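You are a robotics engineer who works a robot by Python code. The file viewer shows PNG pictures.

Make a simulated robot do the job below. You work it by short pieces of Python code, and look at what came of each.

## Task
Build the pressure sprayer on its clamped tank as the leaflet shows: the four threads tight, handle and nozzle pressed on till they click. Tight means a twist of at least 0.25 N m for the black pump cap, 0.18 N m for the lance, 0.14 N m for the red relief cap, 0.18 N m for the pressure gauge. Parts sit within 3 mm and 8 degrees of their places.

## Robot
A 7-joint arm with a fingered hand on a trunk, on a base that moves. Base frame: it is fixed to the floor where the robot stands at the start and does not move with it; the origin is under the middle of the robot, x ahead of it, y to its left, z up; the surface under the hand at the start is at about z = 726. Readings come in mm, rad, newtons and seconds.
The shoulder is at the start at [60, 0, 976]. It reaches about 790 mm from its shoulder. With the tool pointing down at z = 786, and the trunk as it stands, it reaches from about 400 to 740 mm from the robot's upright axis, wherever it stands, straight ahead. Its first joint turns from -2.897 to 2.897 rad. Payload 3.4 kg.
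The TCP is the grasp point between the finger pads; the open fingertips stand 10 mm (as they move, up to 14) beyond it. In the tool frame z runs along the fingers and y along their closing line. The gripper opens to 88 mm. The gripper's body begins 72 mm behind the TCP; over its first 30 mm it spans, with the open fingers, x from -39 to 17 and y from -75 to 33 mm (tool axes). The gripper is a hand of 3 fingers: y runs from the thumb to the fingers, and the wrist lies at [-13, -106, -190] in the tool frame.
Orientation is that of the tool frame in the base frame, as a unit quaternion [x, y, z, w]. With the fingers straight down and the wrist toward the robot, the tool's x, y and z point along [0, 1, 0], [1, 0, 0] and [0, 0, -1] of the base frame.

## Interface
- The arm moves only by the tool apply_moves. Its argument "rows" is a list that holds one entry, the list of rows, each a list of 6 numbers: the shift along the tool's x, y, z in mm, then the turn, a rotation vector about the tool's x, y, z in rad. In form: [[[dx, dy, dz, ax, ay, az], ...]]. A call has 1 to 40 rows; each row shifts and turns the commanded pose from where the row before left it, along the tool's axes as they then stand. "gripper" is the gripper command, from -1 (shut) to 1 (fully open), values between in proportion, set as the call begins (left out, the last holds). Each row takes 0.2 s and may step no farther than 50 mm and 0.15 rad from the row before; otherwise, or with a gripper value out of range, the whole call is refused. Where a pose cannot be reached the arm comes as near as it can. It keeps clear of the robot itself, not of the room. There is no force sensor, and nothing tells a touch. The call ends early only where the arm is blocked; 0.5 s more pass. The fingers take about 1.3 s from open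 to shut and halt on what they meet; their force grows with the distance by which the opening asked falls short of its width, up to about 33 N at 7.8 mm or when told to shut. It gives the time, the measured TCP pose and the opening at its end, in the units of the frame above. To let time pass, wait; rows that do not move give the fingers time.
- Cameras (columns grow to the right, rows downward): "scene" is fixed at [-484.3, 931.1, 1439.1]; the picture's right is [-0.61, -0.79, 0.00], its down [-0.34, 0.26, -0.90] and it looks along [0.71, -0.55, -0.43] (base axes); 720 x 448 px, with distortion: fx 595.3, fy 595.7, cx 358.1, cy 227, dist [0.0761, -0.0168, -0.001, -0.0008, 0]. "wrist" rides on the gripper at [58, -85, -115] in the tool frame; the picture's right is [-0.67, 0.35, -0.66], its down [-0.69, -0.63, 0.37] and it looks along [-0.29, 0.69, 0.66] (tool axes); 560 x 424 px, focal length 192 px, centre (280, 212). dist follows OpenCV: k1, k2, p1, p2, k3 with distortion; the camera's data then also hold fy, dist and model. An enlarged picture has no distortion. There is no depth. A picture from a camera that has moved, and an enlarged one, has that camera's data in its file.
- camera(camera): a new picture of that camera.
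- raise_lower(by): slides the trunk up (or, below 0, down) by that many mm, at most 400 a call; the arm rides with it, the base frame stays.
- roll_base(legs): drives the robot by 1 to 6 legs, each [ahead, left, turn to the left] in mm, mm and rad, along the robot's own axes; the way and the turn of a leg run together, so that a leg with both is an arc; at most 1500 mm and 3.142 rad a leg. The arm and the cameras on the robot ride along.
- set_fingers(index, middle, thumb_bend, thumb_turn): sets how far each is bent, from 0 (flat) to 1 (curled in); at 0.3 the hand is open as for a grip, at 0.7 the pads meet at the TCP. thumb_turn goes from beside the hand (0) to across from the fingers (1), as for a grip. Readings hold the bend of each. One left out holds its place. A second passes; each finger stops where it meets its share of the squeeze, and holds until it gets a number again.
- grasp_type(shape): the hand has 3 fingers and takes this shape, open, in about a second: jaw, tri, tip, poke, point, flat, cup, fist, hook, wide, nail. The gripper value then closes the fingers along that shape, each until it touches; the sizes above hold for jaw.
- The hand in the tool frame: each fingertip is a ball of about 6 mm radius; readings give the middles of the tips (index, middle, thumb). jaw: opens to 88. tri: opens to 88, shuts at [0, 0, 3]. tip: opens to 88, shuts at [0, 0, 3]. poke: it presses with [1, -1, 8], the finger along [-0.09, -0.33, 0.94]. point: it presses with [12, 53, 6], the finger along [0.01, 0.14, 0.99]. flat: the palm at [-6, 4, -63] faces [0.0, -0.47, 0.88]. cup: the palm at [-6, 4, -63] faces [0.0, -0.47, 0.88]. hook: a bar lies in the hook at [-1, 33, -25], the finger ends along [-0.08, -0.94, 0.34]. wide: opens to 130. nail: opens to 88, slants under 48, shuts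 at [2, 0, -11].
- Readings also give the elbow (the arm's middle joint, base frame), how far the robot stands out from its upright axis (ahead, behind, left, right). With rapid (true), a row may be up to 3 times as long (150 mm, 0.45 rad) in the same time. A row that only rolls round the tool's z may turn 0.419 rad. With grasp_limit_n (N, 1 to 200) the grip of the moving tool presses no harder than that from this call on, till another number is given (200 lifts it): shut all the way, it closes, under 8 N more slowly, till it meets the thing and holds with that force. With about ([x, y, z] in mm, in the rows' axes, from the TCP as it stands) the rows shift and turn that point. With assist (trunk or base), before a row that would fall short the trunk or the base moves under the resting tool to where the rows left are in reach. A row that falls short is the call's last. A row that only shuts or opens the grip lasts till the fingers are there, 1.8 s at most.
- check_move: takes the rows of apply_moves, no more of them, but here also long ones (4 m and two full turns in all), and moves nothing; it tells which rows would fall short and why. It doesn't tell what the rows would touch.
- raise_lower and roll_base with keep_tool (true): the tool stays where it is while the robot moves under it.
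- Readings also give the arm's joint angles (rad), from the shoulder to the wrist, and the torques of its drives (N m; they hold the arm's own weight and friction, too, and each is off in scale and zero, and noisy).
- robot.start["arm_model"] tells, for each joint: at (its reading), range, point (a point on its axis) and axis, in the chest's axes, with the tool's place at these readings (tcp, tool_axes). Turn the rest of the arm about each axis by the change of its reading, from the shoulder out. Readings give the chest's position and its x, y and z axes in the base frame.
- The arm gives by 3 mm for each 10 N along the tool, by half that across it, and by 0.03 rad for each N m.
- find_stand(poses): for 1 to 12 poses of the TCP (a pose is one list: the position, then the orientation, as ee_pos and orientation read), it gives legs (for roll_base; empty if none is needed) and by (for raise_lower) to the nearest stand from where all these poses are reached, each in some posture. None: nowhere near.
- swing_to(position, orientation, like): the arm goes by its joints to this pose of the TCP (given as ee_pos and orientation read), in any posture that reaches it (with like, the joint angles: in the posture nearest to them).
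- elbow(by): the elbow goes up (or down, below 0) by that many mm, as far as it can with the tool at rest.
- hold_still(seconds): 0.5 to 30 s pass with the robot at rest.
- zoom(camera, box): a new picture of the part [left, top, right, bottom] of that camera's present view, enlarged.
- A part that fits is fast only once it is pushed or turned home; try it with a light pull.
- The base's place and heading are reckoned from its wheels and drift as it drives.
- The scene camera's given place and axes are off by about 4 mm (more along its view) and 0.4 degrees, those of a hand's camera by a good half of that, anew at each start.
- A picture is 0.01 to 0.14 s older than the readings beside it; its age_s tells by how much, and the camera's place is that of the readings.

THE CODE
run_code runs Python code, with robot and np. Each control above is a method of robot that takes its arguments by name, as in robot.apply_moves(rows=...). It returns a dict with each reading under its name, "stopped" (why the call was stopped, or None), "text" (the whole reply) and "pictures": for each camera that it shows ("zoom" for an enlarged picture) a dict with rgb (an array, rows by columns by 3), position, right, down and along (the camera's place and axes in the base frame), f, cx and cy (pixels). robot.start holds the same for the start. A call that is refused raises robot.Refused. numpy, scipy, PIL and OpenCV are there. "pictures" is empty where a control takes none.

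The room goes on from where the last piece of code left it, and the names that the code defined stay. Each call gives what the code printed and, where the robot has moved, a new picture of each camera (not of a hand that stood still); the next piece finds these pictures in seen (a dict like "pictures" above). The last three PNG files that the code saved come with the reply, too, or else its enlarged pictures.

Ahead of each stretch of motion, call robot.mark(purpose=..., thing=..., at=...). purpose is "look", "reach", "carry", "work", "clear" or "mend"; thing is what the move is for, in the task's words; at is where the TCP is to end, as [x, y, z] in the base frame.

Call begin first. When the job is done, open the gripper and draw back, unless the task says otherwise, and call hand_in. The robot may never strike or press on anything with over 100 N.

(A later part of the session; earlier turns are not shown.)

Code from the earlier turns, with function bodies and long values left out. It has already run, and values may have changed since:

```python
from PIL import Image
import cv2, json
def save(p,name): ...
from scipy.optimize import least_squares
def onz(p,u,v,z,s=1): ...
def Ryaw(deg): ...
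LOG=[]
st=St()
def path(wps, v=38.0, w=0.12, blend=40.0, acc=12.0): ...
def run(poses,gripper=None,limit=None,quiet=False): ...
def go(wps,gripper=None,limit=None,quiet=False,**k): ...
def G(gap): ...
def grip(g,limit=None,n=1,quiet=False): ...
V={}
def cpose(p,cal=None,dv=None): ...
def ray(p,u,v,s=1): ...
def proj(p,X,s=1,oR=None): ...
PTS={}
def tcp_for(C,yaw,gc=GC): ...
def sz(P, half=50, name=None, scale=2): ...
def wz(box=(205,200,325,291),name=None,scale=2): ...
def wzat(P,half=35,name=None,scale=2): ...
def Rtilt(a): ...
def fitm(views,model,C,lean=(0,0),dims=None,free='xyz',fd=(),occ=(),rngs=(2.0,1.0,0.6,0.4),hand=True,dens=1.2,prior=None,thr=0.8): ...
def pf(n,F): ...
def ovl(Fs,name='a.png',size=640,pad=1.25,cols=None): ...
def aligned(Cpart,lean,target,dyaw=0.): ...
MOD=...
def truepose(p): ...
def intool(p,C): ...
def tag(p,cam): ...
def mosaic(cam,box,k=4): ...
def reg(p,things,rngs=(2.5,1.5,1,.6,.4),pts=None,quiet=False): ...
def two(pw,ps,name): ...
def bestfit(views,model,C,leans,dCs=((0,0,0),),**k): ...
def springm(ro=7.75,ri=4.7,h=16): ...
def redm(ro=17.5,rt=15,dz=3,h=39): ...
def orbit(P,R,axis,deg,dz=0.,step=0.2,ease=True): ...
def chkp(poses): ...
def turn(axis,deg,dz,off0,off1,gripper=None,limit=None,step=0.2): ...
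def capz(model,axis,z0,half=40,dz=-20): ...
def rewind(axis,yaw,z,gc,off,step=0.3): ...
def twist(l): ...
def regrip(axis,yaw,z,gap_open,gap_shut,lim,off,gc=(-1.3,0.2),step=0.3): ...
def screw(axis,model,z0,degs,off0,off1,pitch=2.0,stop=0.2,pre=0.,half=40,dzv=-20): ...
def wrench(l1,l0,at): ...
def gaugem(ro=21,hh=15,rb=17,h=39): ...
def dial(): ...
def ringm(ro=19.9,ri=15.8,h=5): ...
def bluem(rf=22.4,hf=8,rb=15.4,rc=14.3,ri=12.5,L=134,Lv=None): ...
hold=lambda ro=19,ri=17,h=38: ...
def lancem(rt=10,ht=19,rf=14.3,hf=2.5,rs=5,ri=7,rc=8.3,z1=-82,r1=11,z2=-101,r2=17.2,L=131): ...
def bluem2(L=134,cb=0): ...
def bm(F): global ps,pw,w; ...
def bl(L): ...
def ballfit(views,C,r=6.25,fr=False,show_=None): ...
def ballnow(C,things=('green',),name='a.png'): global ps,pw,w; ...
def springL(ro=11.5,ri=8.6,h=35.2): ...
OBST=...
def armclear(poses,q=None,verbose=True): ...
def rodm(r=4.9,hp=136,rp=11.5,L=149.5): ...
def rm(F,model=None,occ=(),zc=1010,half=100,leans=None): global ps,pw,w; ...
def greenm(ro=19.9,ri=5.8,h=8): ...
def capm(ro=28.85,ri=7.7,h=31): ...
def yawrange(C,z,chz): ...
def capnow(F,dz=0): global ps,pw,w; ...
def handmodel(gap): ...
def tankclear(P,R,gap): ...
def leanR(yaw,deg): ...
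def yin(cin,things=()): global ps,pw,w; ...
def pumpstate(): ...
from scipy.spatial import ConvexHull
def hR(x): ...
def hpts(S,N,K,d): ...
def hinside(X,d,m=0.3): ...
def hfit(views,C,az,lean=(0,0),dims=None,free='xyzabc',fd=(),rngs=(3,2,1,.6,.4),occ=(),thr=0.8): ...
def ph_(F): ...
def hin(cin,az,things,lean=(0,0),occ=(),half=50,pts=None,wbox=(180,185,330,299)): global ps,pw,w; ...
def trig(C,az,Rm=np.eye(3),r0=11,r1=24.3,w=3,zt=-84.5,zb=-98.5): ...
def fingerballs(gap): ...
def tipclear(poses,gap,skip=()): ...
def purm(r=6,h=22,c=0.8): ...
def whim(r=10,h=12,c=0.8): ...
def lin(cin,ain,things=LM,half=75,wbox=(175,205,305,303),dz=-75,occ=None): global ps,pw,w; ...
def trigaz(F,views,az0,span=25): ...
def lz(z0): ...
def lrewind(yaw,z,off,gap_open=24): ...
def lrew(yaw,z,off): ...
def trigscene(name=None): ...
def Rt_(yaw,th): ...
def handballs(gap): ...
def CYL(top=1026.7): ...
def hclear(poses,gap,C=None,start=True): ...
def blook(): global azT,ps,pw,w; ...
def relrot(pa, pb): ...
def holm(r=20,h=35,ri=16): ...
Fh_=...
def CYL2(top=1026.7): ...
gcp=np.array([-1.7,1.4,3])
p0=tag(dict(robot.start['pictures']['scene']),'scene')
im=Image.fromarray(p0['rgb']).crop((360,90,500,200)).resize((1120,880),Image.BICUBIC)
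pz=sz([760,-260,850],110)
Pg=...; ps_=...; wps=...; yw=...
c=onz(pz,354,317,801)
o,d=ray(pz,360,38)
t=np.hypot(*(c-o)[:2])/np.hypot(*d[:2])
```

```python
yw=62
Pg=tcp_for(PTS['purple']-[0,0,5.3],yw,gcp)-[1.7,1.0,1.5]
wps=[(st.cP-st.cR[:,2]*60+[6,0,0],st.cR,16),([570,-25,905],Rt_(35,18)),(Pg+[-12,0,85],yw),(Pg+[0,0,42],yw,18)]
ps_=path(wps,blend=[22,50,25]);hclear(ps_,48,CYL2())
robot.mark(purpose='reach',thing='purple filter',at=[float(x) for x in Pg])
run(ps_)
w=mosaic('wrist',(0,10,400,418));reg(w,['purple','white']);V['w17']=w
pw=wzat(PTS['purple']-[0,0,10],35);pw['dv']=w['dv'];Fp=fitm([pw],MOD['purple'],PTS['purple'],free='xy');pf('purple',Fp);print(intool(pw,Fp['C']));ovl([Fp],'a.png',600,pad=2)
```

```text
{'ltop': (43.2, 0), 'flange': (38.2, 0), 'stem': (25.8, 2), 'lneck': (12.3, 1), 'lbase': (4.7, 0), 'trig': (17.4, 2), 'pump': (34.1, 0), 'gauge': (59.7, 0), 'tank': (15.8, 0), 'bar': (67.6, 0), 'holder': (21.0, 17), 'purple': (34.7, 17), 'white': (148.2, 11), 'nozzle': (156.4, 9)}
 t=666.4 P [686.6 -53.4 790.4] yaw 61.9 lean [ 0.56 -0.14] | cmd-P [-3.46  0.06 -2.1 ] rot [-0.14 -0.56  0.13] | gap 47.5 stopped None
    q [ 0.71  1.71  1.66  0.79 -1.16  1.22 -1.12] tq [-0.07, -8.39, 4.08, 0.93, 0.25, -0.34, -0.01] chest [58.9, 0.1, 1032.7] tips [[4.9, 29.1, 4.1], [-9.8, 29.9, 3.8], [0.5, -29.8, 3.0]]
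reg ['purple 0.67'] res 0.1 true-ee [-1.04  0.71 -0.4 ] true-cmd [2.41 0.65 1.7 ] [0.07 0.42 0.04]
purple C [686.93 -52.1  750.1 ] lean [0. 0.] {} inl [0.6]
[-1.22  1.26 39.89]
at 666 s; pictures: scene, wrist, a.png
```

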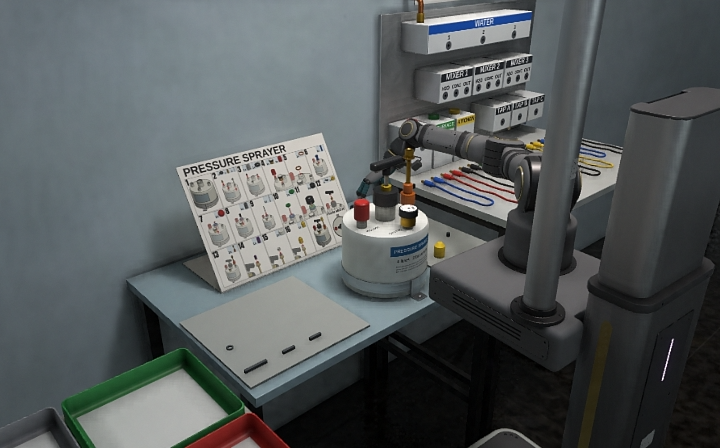

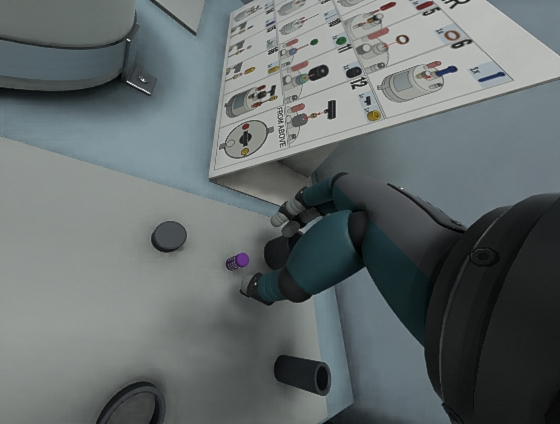

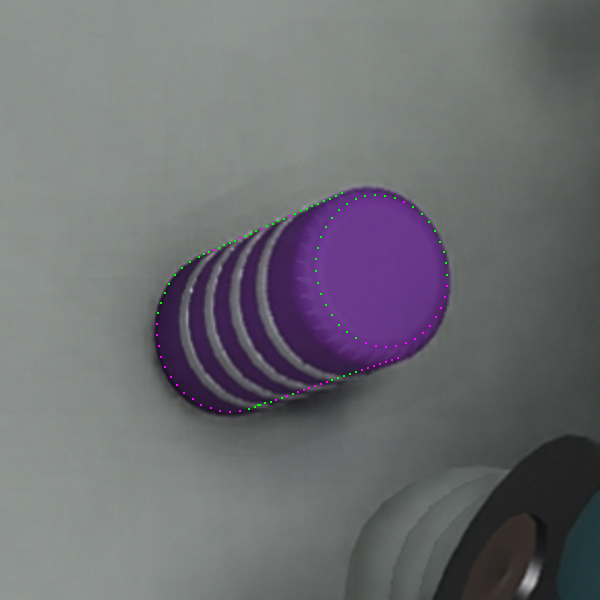

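```python
P=st.cP+np.array([0.3,0,-41.7])+st.cR@[0.3,0,0]
go([(P+[0,0,12],st.cR,12),(P,st.cR,5)],gripper=G(22),blend=3)
w=mosaic('wrist',(0,10,400,418));reg(w,['purple'],pts={})
pw=wz((225,215,305,276));pw['dv']=w['dv'];Fp=fitm([pw],MOD['purple'],PTS['purple'],free='xy');pf('purple',Fp);print(intool(pw,Fp['C']))
Fq=fitm([pw],MOD['purple'],PTS['purple'],free='xyz');print(intool(pw,Fq['C']),Fq['inl']);ovl([Fp],'a.png',600,pad=2.2);save(w,'b.png')
```

```text
t=668.4 P [685.1 -52.7 748.8] yaw 61.9 lean [ 0.44 -0.11] | cmd-P [-1.92 -0.5  -2.2 ] rot [-0.11 -0.44  0.13] | gap 21.6 stopped None
    q [ 0.68  1.77  1.62  0.73 -1.15  1.17 -1.19] tq [-0.01, -8.48, 4.41, 1.21, 0.34, -0.08, 0.0] chest [58.9, 0.1, 1032.7] tips [[4.7, 16.0, 2.5], [-8.9, 16.6, 3.2], [0.2, -17.2, 1.8]]
reg ['purple 0.51'] res 0.1 true-ee [-0.1   0.05 -0.75] true-cmd [1.83 0.55 1.45] [-0.01  0.42 -0.03]
purple C [686.44 -52.34 750.1 ] lean [0. 0.] {} inl [0.57]
[-1.11  0.94 -2.06]
[ 0.11 -0.87 -5.29] [0.81]
at 668 s; pictures: scene, wrist, a.png, b.png
```

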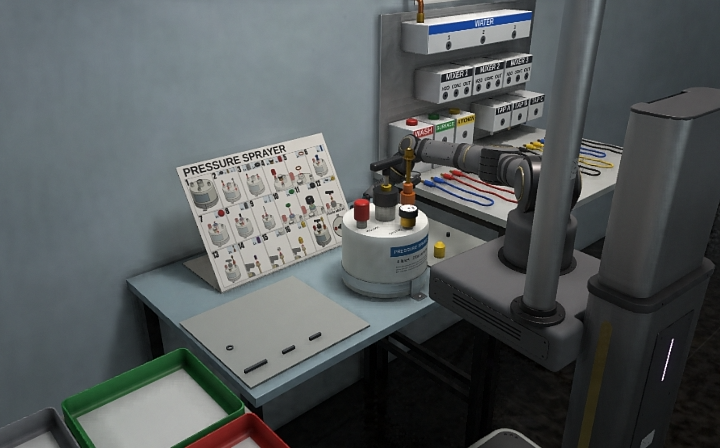

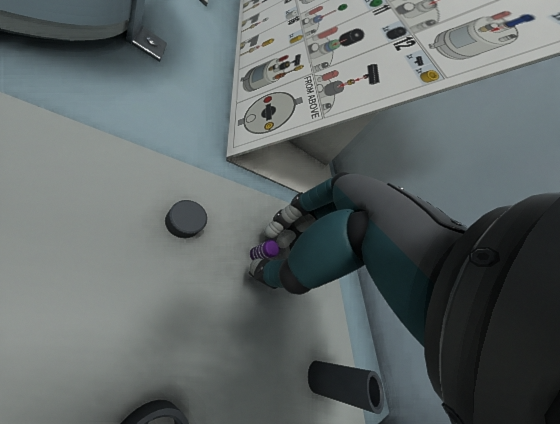

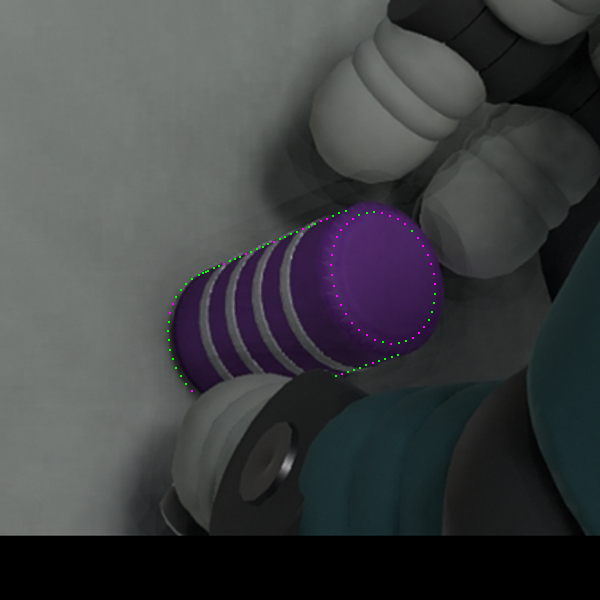

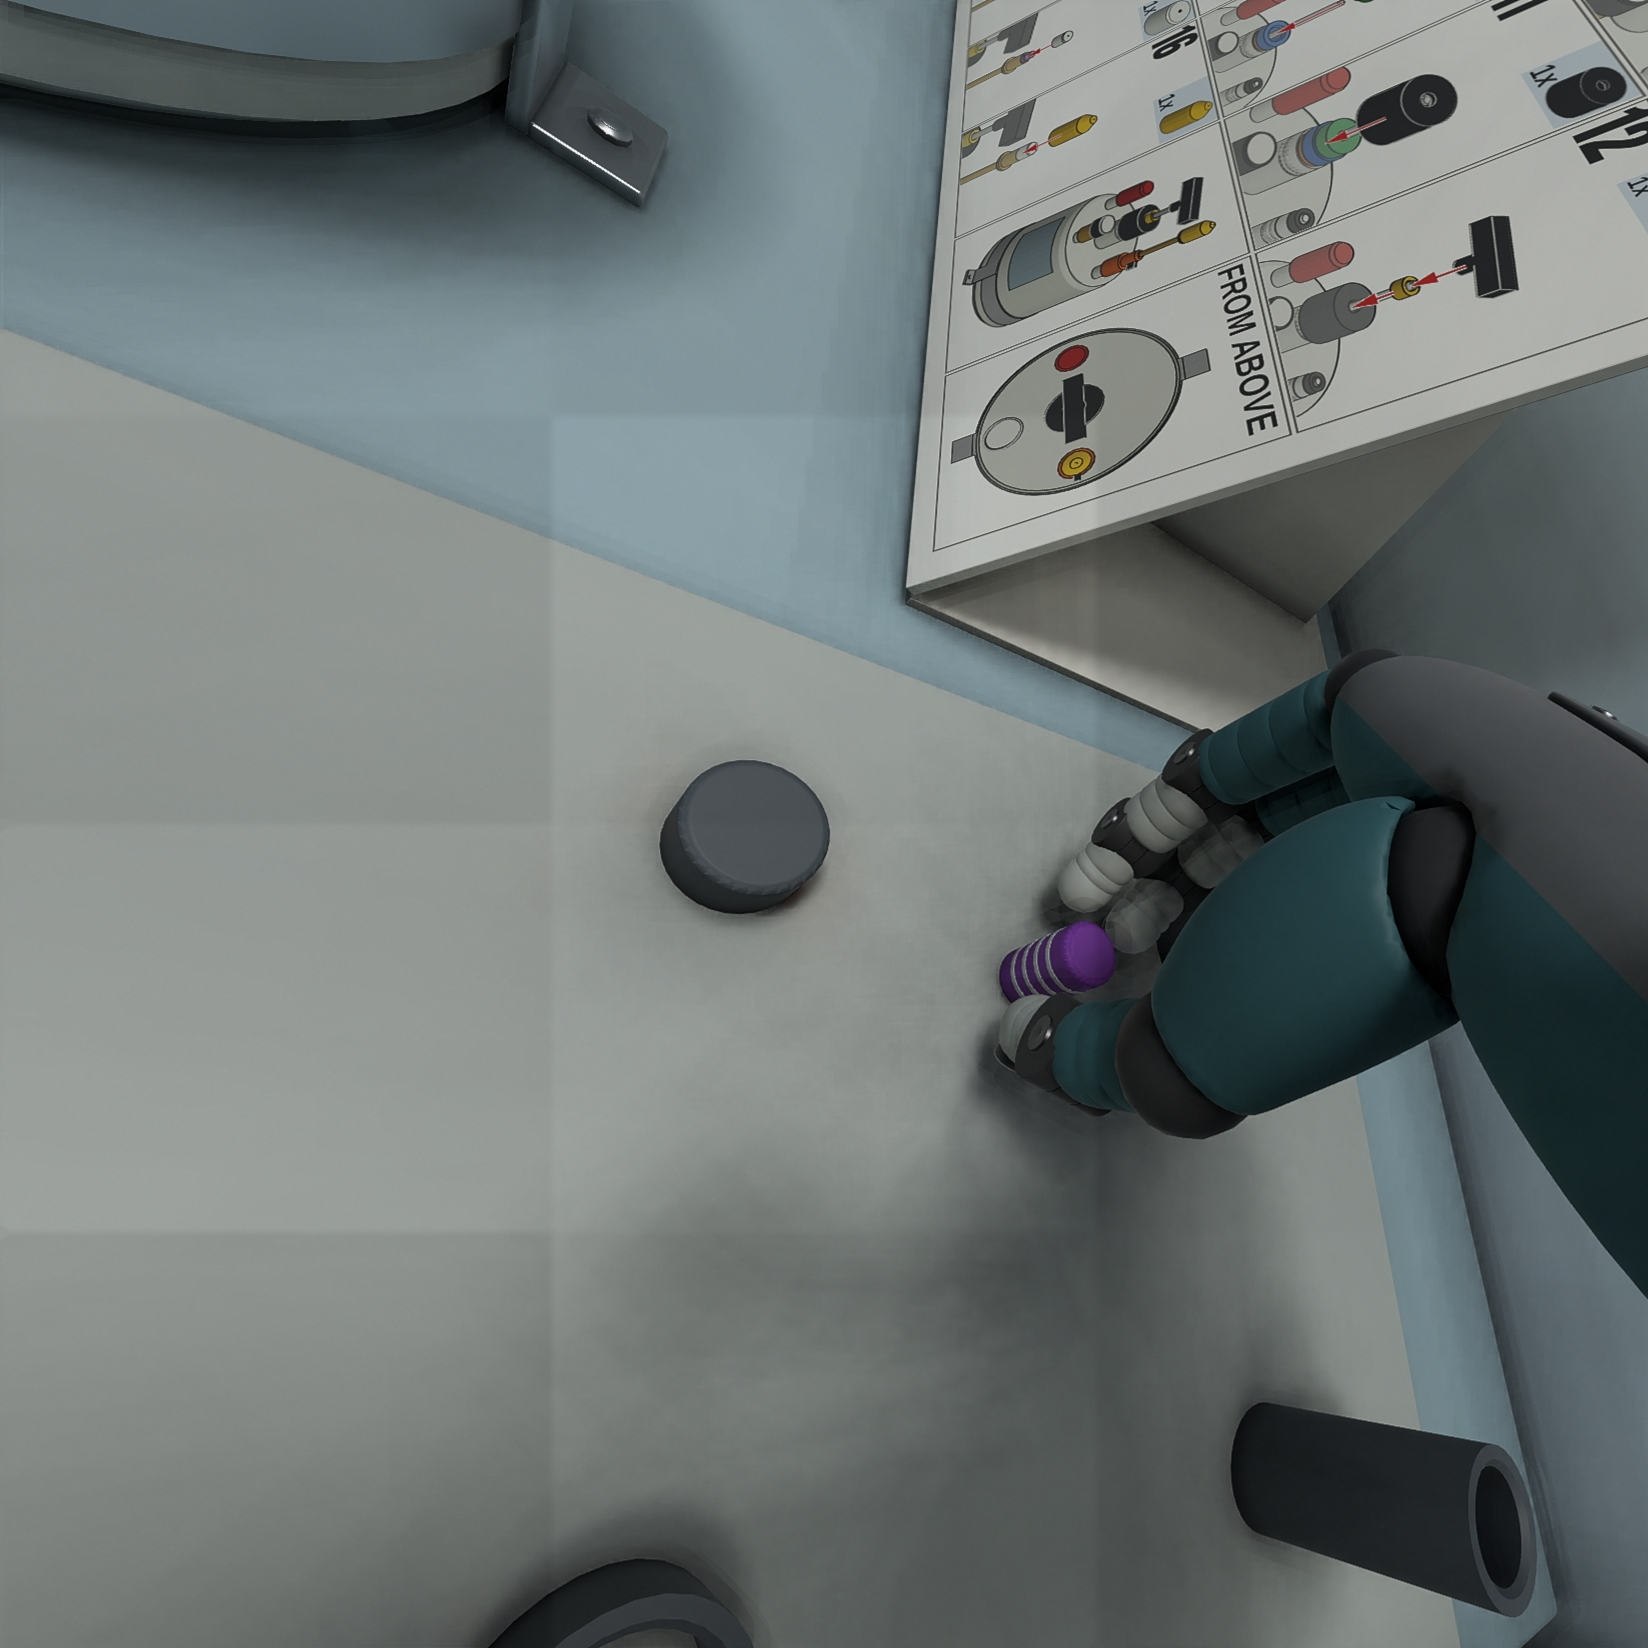

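```python
go([(st.cP+[0,0,-0.9]+st.cR@[0.3,0,0],st.cR)],quiet=True)
grip(G(5.5),limit=9)
robot.mark(purpose='carry',thing='purple filter',at=[450,47,1033])
go([(st.cP+[0,0,14],st.cR,7)])
def purm(r=6.45,h=23,c=1.5): return [(0,r-c,-c,0,'t'),(0,r,-h+0.6,-c,'sb')]
MOD['purple']=purm()
pw=wz((225,215,305,276));pw['dv']=w['dv'];P,R=truepose(pw)
Fq=bestfit([pw],MOD['purple'],P+R@[-1.5,1,-3.5],[(0,0),(3,0),(-3,0),(0,3),(0,-3)],prior=[3,3,1,8,8]);pf('purple',Fq);cinP=intool(pw,Fq['C']);ainP=R.T@Fq['R'][:,2];print(cinP,np.degrees(ainP[:2]));ovl([Fq],'a.png',700,pad=2.0)
```

```text
t=670.5 P [685.2 -52.8 747.2] yaw 61.9 lean [ 0.44 -0.11] | cmd-P [-2.29 -0.26 -1.5 ] rot [-0.11 -0.44  0.13] | gap 9.5 stopped None
    q [ 0.68  1.78  1.62  0.73 -1.15  1.16 -1.19] tq [0.25, -8.74, 4.08, 1.27, 0.29, -0.18, 0.03] chest [58.9, 0.1, 1032.7] tips [[5.5, 8.6, 1.1], [-10.0, 10.3, 3.3], [1.1, -8.0, 1.8]]
 t=671.8 P [684.8 -53.  760. ] yaw 61.9 lean [ 0.47 -0.  ] | cmd-P [-1.89 -0.06 -0.3 ] rot [ 0.   -0.47  0.13] | gap 9.6 stopped None
    q [ 0.7   1.75  1.62  0.76 -1.14  1.17 -1.16] tq [0.19, -8.98, 4.32, 1.39, 0.32, -0.17, 0.04] chest [58.9, 0.1, 1032.7] tips [[5.5, 8.6, 1.1], [-10.0, 10.3, 3.3], [0.6, -8.4, 1.0]]
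purple C [679.44 -54.13 774.19] lean [-3.71  3.79] {} inl [0.75]
[  2.41  -4.06 -12.59] [5.47 1.44]
at 672 s; pictures: scene, wrist, a.png
```

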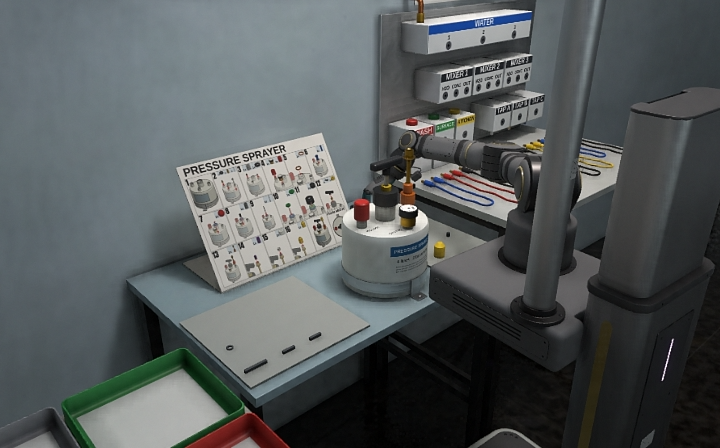

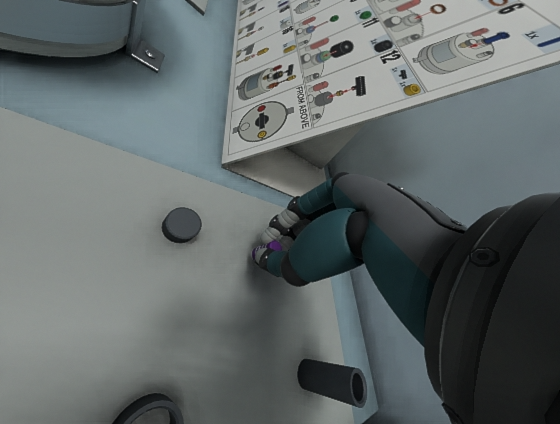

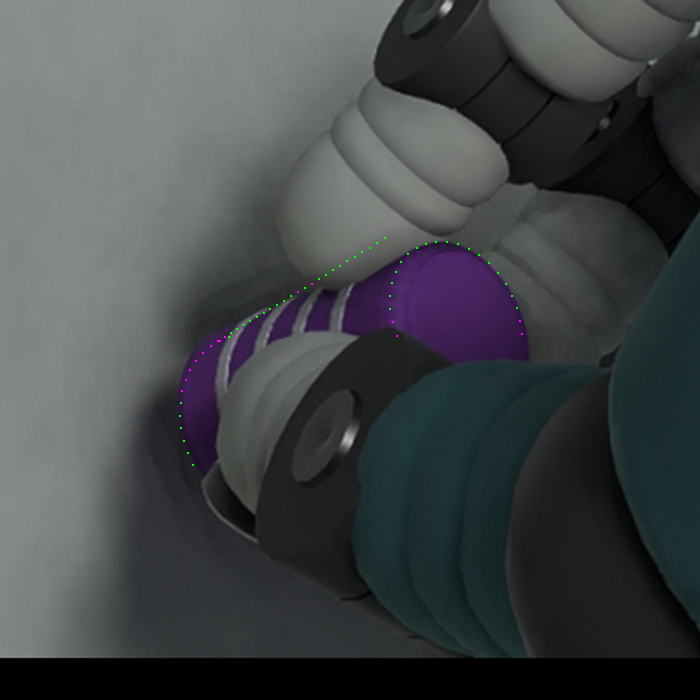

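```python
LT=np.array([450.3,47.55,1026.65])
Ph=tcp_for(LT+[0,0,23+8],46,np.array([-1.5,0.8,-4.0]))-[2.0,0.5,1.5]
wps=[(st.cP+[0,0,50],st.cR),([600,-20,990],55),(Ph+[45,-20,30],48),(Ph+[0,0,18],46,20),(Ph,46,8)]
ps_=path(wps,v=36,blend=[30,60,25,9],acc=10);print(len(ps_),Ph);chkp(ps_);hclear(ps_,9,CYL2())
for p,r in ps_[-8:]: print(p,np.hypot(*(p-LT)[:2]))
run(ps_)
w=mosaic('wrist',(0,10,400,418));reg(w,['lance','Ecap','Egauge','Eyel','Ered'])
pw=wz((225,215,305,276));pw['dv']=w['dv'];ps=sz(LT+[0,0,14],24);two(pw,ps,'a.png');save(w,'b.png')
```

```text
19 [ 446.67   47.52 1052.15]
every row is in reach

{'ltop': (16.0, 18), 'flange': (32.5, 18), 'stem': (36.0, 18), 'lneck': (96.7, 18), 'lbase': (118.4, 18), 'trig': (103.6, 18), 'pump': (97.6, 18), 'gauge': (135.4, 18), 'tank': (130.0, 7), 'bar': (27.5, 18), 'holder': (14.9, 0), 'purple': (3.0, 0), 'white': (149.7, 0), 'nozzle': (161.7, 0)}
[ 520.45   14.89 1057.66] 77.3820262362046
[ 499.26   24.2  1073.73] 54.24606727122874
[ 482.71   31.51 1077.86] 36.16275462828487
[ 465.87   38.98 1075.27] 17.77120139042772
[ 451.3    45.45 1070.88] 2.323579423859427
[ 447.22   47.27 1065.4 ] 3.095183125586801
[ 446.67   47.52 1058.11] 3.6348906272518
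[ 446.67   47.52 1052.15] 3.6348906272518
 t=676.0 P [ 450.6   46.5 1056. ] yaw 46.0 lean [ 0.21 -0.09] | cmd-P [-3.93  1.02 -3.85] rot [-0.09 -0.21  0.05] | gap 7.7 stopped None
    q [ 1.46  1.24  2.18  2.1  -0.97  1.23  0.04] tq [0.45, -3.59, 4.4, -2.45, -0.03, -0.78, -0.01] chest [58.6, 1.3, 1030.0] tips [[5.7, 6.5, 2.9], [-8.7, 9.3, 3.4], [0.6, -8.7, 2.1]]
reg ['lance 0.70', 'Ecap 0.49', 'Egauge 0.80', 'Eyel 0.71', 'Ered 0.52'] res 3.2 true-ee [-0.05  1.81 -0.24] true-cmd [3.89 0.79 3.61] [0.29 0.35 0.09]
at 676 s; pictures: scene, wrist, a.png, b.png
```

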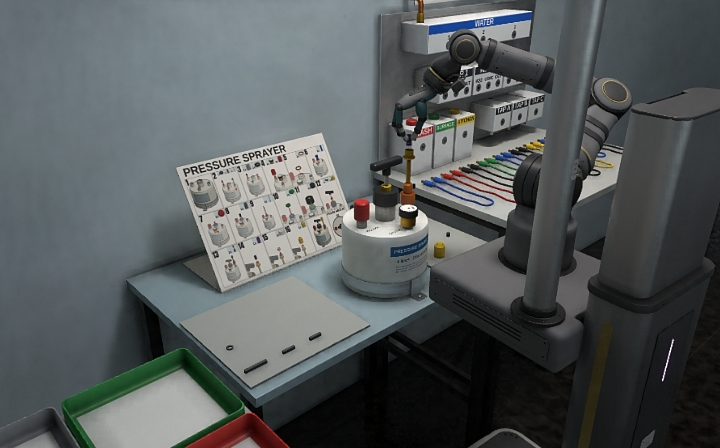

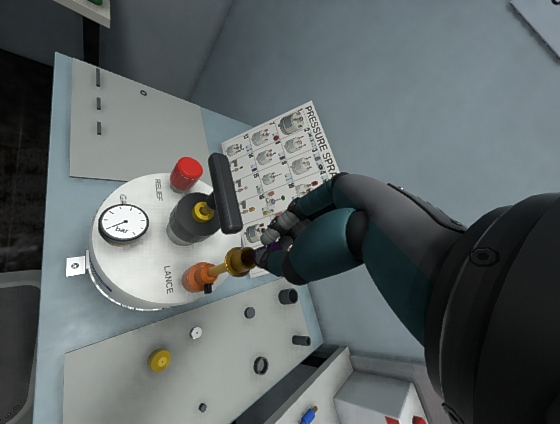

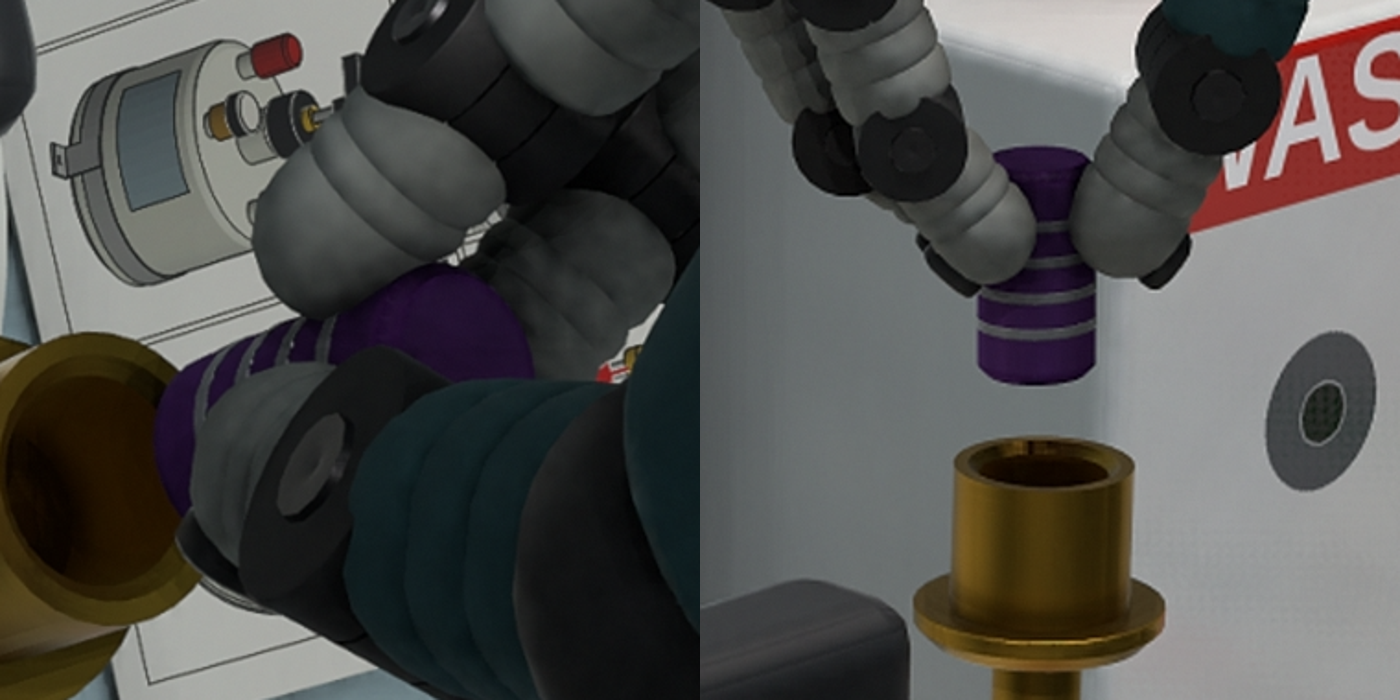

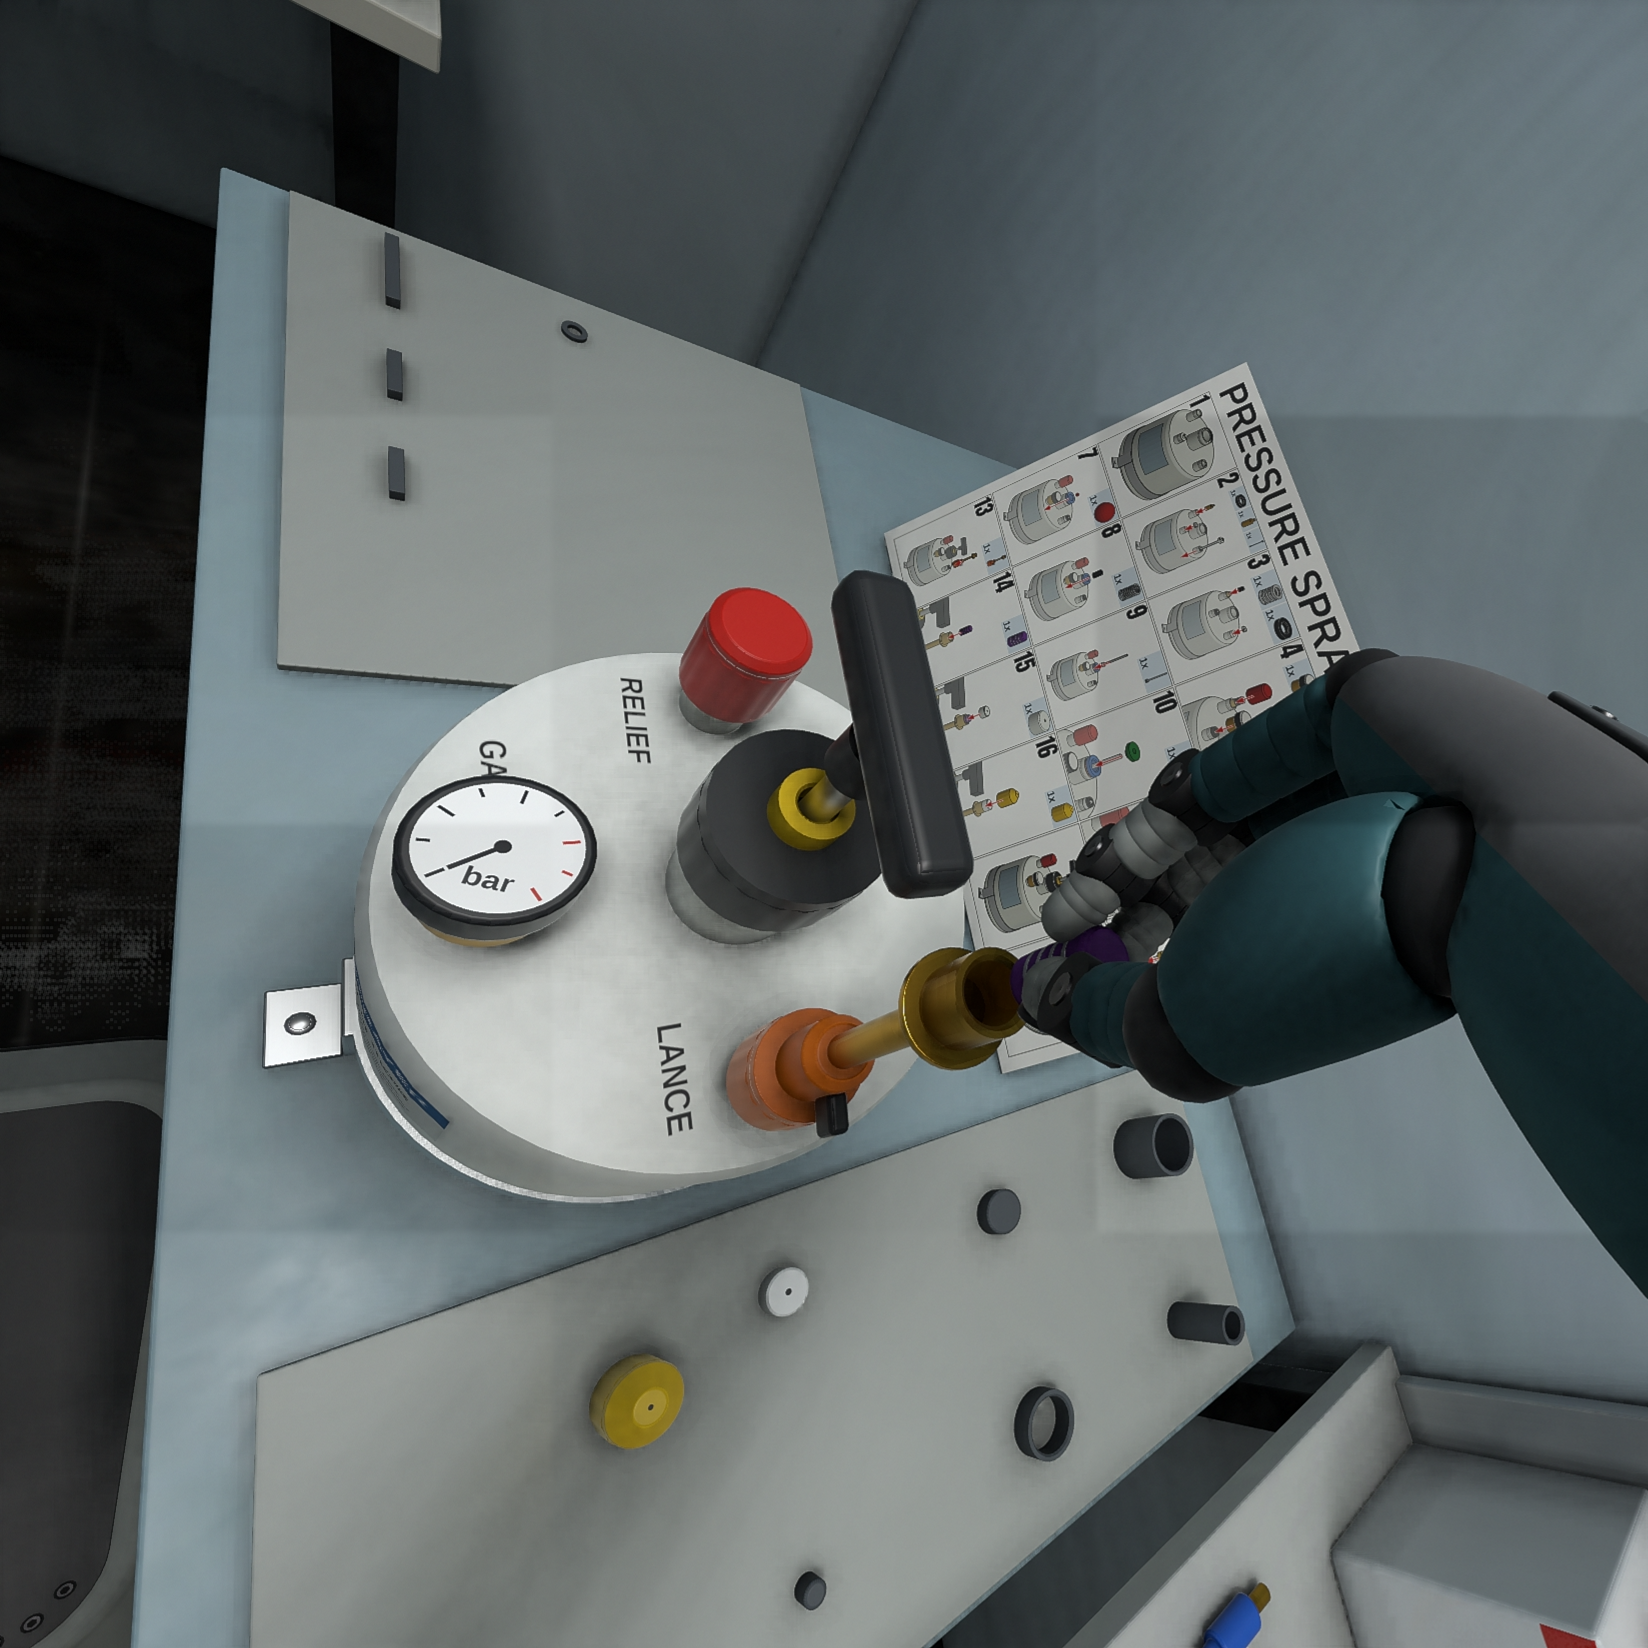

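```python
def ltop(): return [(8.3,9.85,-1.2,0,'tis'),(6.95,9.85,-16.5,-1.2,'is'),(0,13.9,-18.3,-16.5,'ts')]
def pfit(C0,r=6.45,h=23):
    m=[(0,r-1.3,-0.5,0,'t'),(0,r,-h+0.8,-1.3,'s'),(0,r-0.5,-h,-h+0.8,'b')]
    return bestfit([pw,ps],m,C0,[(0,0),(3,0),(-3,0),(0,3),(0,-3)],dCs=[(0,0,0),(0,0,1.5),(0,0,-1.5)],rngs=(1.5,1,.6,.4),thr=0.6)
P,R=truepose(pw)
Fq=pfit(P+R@[-1.5,0.8,-5]);pf('purple',Fq);print('in tool',intool(pw,Fq['C']),'bottom',Fq['C']-23*Fq['R'][:,2])
Ft=fitm([pw,ps],ltop(),LT,free='xyz',occ=[(MOD['purple'],Fq['C'],Fq['lean'])]);pf('ltop',Ft)
ovl([Fq,Ft],'a.png',850,pad=1.1)
```

```text
purple C [ 453.57   48.06 1059.83] lean [0.92 3.97] {} inl [0.66, 0.82]
in tool [-2.31  1.91 -4.08] bottom [ 453.2    46.46 1036.88]
ltop C [ 450.31   47.61 1026.77] lean [0. 0.] {} inl [0.8, 0.8]
at 676 s; pictures: a.png
```

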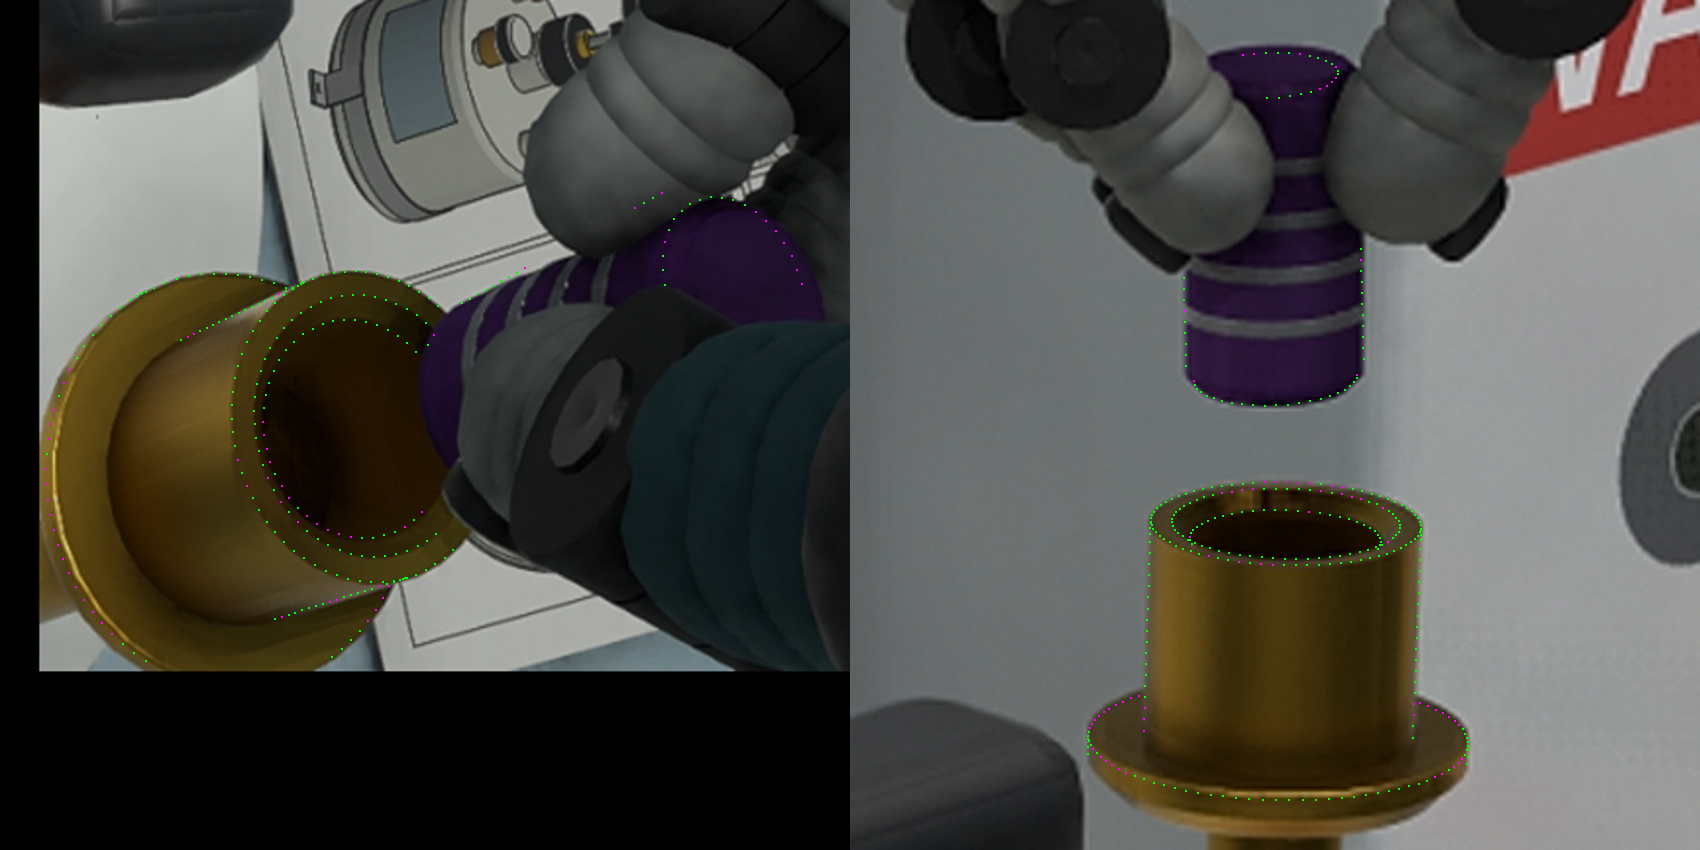

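```python
def rcyl(r,h,c1,c0):
    a=np.linspace(0,2*np.pi,72,endpoint=False);o=[]
    for t in np.linspace(0,np.pi/2,5):
        o.append(np.c_[(r-c1+c1*np.sin(t))*np.cos(a),(r-c1+c1*np.sin(t))*np.sin(a),np.full(72,-c1+c1*np.cos(t))])
        o.append(np.c_[(r-c0+c0*np.sin(t))*np.cos(a),(r-c0+c0*np.sin(t))*np.sin(a),np.full(72,-h+c0-c0*np.cos(t))])
    return np.concatenate(o)
def hulldist(uv,E):
    eq=ConvexHull(uv).equations;return (E@eq[:,:2].T+eq[:,2]).max(1)
def outline(p,score,thr,near=None,rad=150):
    from skimage import measure
    return None
def contour(sc,thr):
    k=4;s=cv2.resize(cv2.GaussianBlur(sc.astype(np.float32),(0,0),0.7),None,fx=k,fy=k,interpolation=cv2.INTER_CUBIC)
    m=(s>thr).astype(np.uint8);m=cv2.morphologyEx(m,cv2.MORPH_OPEN,np.ones((9,9),np.uint8))
    cs,_=cv2.findContours(m,cv2.RETR_EXTERNAL,cv2.CHAIN_APPROX_NONE);return [(c[:,0]+0.5)/k-0.5 for c in cs if len(c)>60]
def silfit(views,Es,L,C,lean=(0,0),tol=(1.2,0.6,0.35),prior=None):
    x=np.r_[C,np.radians(lean)];oRs=[cpose(p) for p in views];ppm=[p['f']/((np.array(C)-o[0])@o[1][:,2]) for p,o in zip(views,oRs)]
    def res(x): X=x[:3]+L@Rtilt(x[3:5]).T;return [hulldist(proj(p,X,oR=o),E)/m for p,o,E,m in zip(views,oRs,Es,ppm)]
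    for t in tol:
        ks=[(d>-t)&(d<3*t) for d in res(x)]
        s=least_squares(lambda y:np.concatenate([d[k] for d,k in zip(res(y),ks)]+[y[3:5]*3]),x,loss='cauchy',f_scale=t/3,x_scale=[1,1,1,.05,.05]);x=s.x
    ds=res(x);ks=[abs(d)<0.2 for d in ds]
    return dict(C=x[:3],lean=np.degrees(x[3:5]),R=Rtilt(x[3:5]),dims={},inl=[int(k.sum()) for k in ks],ov=[(p,E[~k][::3],E[k][::3]) for p,E,k in zip(views,Es,ks)],rms=[float(np.sqrt((d[k]**2).mean())) for d,k in zip(ds,ks)])
def purE(p,C):
    im=p['rgb'].astype(float);sc=np.minimum(im[...,0],im[...,2])-im[...,1];c=proj(p,C);ppm=p['f']/np.linalg.norm(C-cpose(p)[0])
    Y,X=np.mgrid[:sc.shape[0],:sc.shape[1]];near=np.hypot(X-c[0],Y-c[1])<20*ppm;thr=0.5*np.percentile(sc[near&(sc>6)],60)
    E=np.concatenate(contour(sc*near,thr));return E[::3]
def purfit(C0):
    Es=[purE(p,C0-[0,0,11]) for p in (pw,ps)];L=rcyl(6.4,23,1.6,1.2)
    Fs=[silfit([pw,ps],Es,L,C0+d,l) for l in ((0,0),(0,4),(4,0),(-4,0)) for d in ([0,0,0],[0,0,1])];F=max(Fs,key=lambda F:sum(F['inl']))
    F['B']=F['C']-23*F['R'][:,2];pf('purple',F);print('  bottom',F['B'],'in tool',intool(pw,F['C']),F['rms']);return F
Fq2=purfit(Fq['C']);ovl([Fq2],'a.png',800,pad=1.2)
```

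```text
purple C [ 455.95   46.81 1059.19] lean [7.59 0.64] {} inl [299, 136]
  bottom [ 452.91   46.55 1036.4 ] in tool [-4.91  2.66 -3.47] [0.07271551747214335, 0.10555125793073065]
at 676 s; pictures: a.png
```

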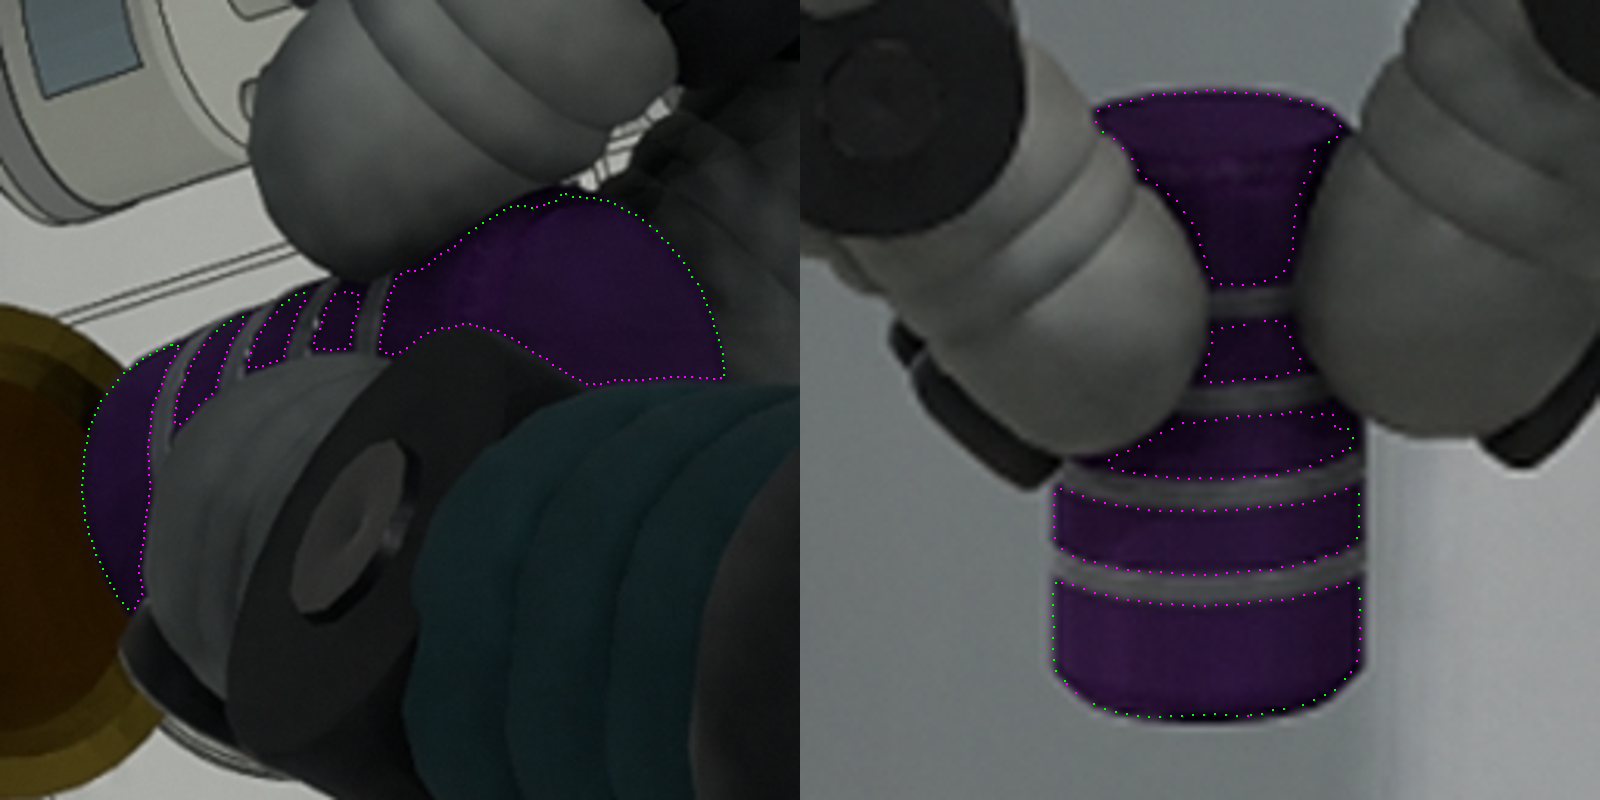

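```python
vs=[V[k] for k in ['w11','w12','w13','w14','w15','w17']]
Es=[purE(p,PTS['purple']-[0,0,11]) for p in vs];oRs=[cpose(p) for p in vs];ppm=[p['f']/((PTS['purple']-o[0])@o[1][:,2]) for p,o in zip(vs,oRs)]
def res(x):
    L=rcyl(x[0],x[1],x[2],x[3]);return [hulldist(proj(p,np.r_[PTS['purple'][:2]+x[4+2*i:6+2*i],727+x[1]]+L,oR=o),E)/m for i,(p,o,E,m) in enumerate(zip(vs,oRs,Es,ppm))]
x=np.r_[6.3,22.5,1.5,1.2,np.zeros(12)]
for t in (1.5,0.8,0.4):
    ks=[(d>-t)&(d<3*t) for d in res(x)];x=least_squares(lambda y:np.concatenate([d[k] for d,k in zip(res(y),ks)]),x,loss='cauchy',f_scale=t/3).x
print(x,[int((abs(d)<.2).sum()) for d in res(x)],[len(E) for E in Es])
PD=x[:4].copy()
Es=[purE(p,Fq['C']-[0,0,11]) for p in (pw,ps)]
for r_,h_ in ((PD[0],PD[1]),(6.3,22),(6.3,22.5),(6.3,23)):
    L=rcyl(r_,h_,PD[2],PD[3]);Fs=[silfit([pw,ps],Es,L,Fq['C']+d,l) for l in ((0,0),(0,4),(4,0),(7,1)) for d in ([0,0,0],[0,0,-1],[1.5,-1,-1])];F=max(Fs,key=lambda F:sum(F['inl']));pf('%.1f %.1f'%(r_,h_),F);print('   ',F['C']-h_*F['R'][:,2],F['rms'],intool(pw,F['C']))
```

```text
[ 6.19 25.46  0.82  6.03 -2.53  1.03  0.    0.14 -1.46 -0.38 -1.25 -0.51 -1.22 -0.67 -1.77 -1.19] [89, 136, 78, 101, 98, 124] [347, 224, 138, 429, 166, 242]
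6.2 25.5 C [ 456.28   46.83 1058.88] lean [10.47 -0.09] {} inl [274, 86]
    [ 451.65   46.87 1033.85] [0.07932003301959431, 0.110780762763742] [-5.13  2.91 -3.16]
6.3 22.0 C [ 459.51   47.49 1056.23] lean [17.12  3.41] {} inl [215, 61]
    [ 453.04   46.2  1035.24] [0.10904670392514207, 0.1016756469551854] [-7.02  5.63 -0.52]
6.3 22.5 C [ 458.45   47.26 1057.06] lean [14.92  2.69] {} inl [205, 54]
    [ 452.66   46.22 1035.34] [0.10354447612409931, 0.10120028436231789] [-6.4   4.72 -1.35]
6.3 23.0 C [ 457.97   47.18 1057.58] lean [14.35  3.49] {} inl [209, 63]
    [ 452.28   45.79 1035.34] [0.09384113393810792, 0.1063136028441488] [-6.12  4.33 -1.87]
at 676 s; pictures: none, as the robot has not moved
```

```python
l0=LOG[-1]
Bm=np.array([453.0,46.5,1036.7])
P,R=aligned(Bm,(1.4,1.4),[450.3,47.6,1029.0])
go([(P,R,4),(P+[0,0,-8],R,3)],blend=1)
print(wrench(LOG[-1],l0,st.P)[0])
w=mosaic('wrist',(0,10,400,418));reg(w,['lance','Ecap','Egauge','Eyel','Ered'])
pw=wz((225,215,305,276));pw['dv']=w['dv'];ps=sz(LT+[0,0,8],24);two(pw,ps,'a.png');print(intool(pw,LT))
```

```text
t=677.5 P [ 445.9   47.1 1039.2] yaw 46.1 lean [-1.15 -1.64] | cmd-P [-2.31  1.14 -2.89] rot [-0.23 -0.24 -0.06] | gap 7.6 stopped None
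    q [ 1.51  1.29  2.16  2.18 -1.    1.17  0.04] tq [0.41, -3.46, 4.39, -2.45, -0.08, -0.65, 0.0] chest [58.6, 1.3, 1030.0] tips [[5.7, 6.5, 2.9], [-8.7, 9.3, 3.4], [0.6, -8.7, 2.1]]
[-0.02 -0.12  0.1  -0.09  0.06 -0.03]
reg ['lance 0.65', 'Ecap 0.48', 'Egauge 0.80', 'Eyel 0.76', 'Ered 0.54'] res 3.3 true-ee [1.02 1.01 0.31] true-cmd [ 3.33 -0.13  3.19] [0.23 0.19 0.08]
[-2.88  1.49 12.9 ]
at 678 s; pictures: scene, wrist, a.png
```

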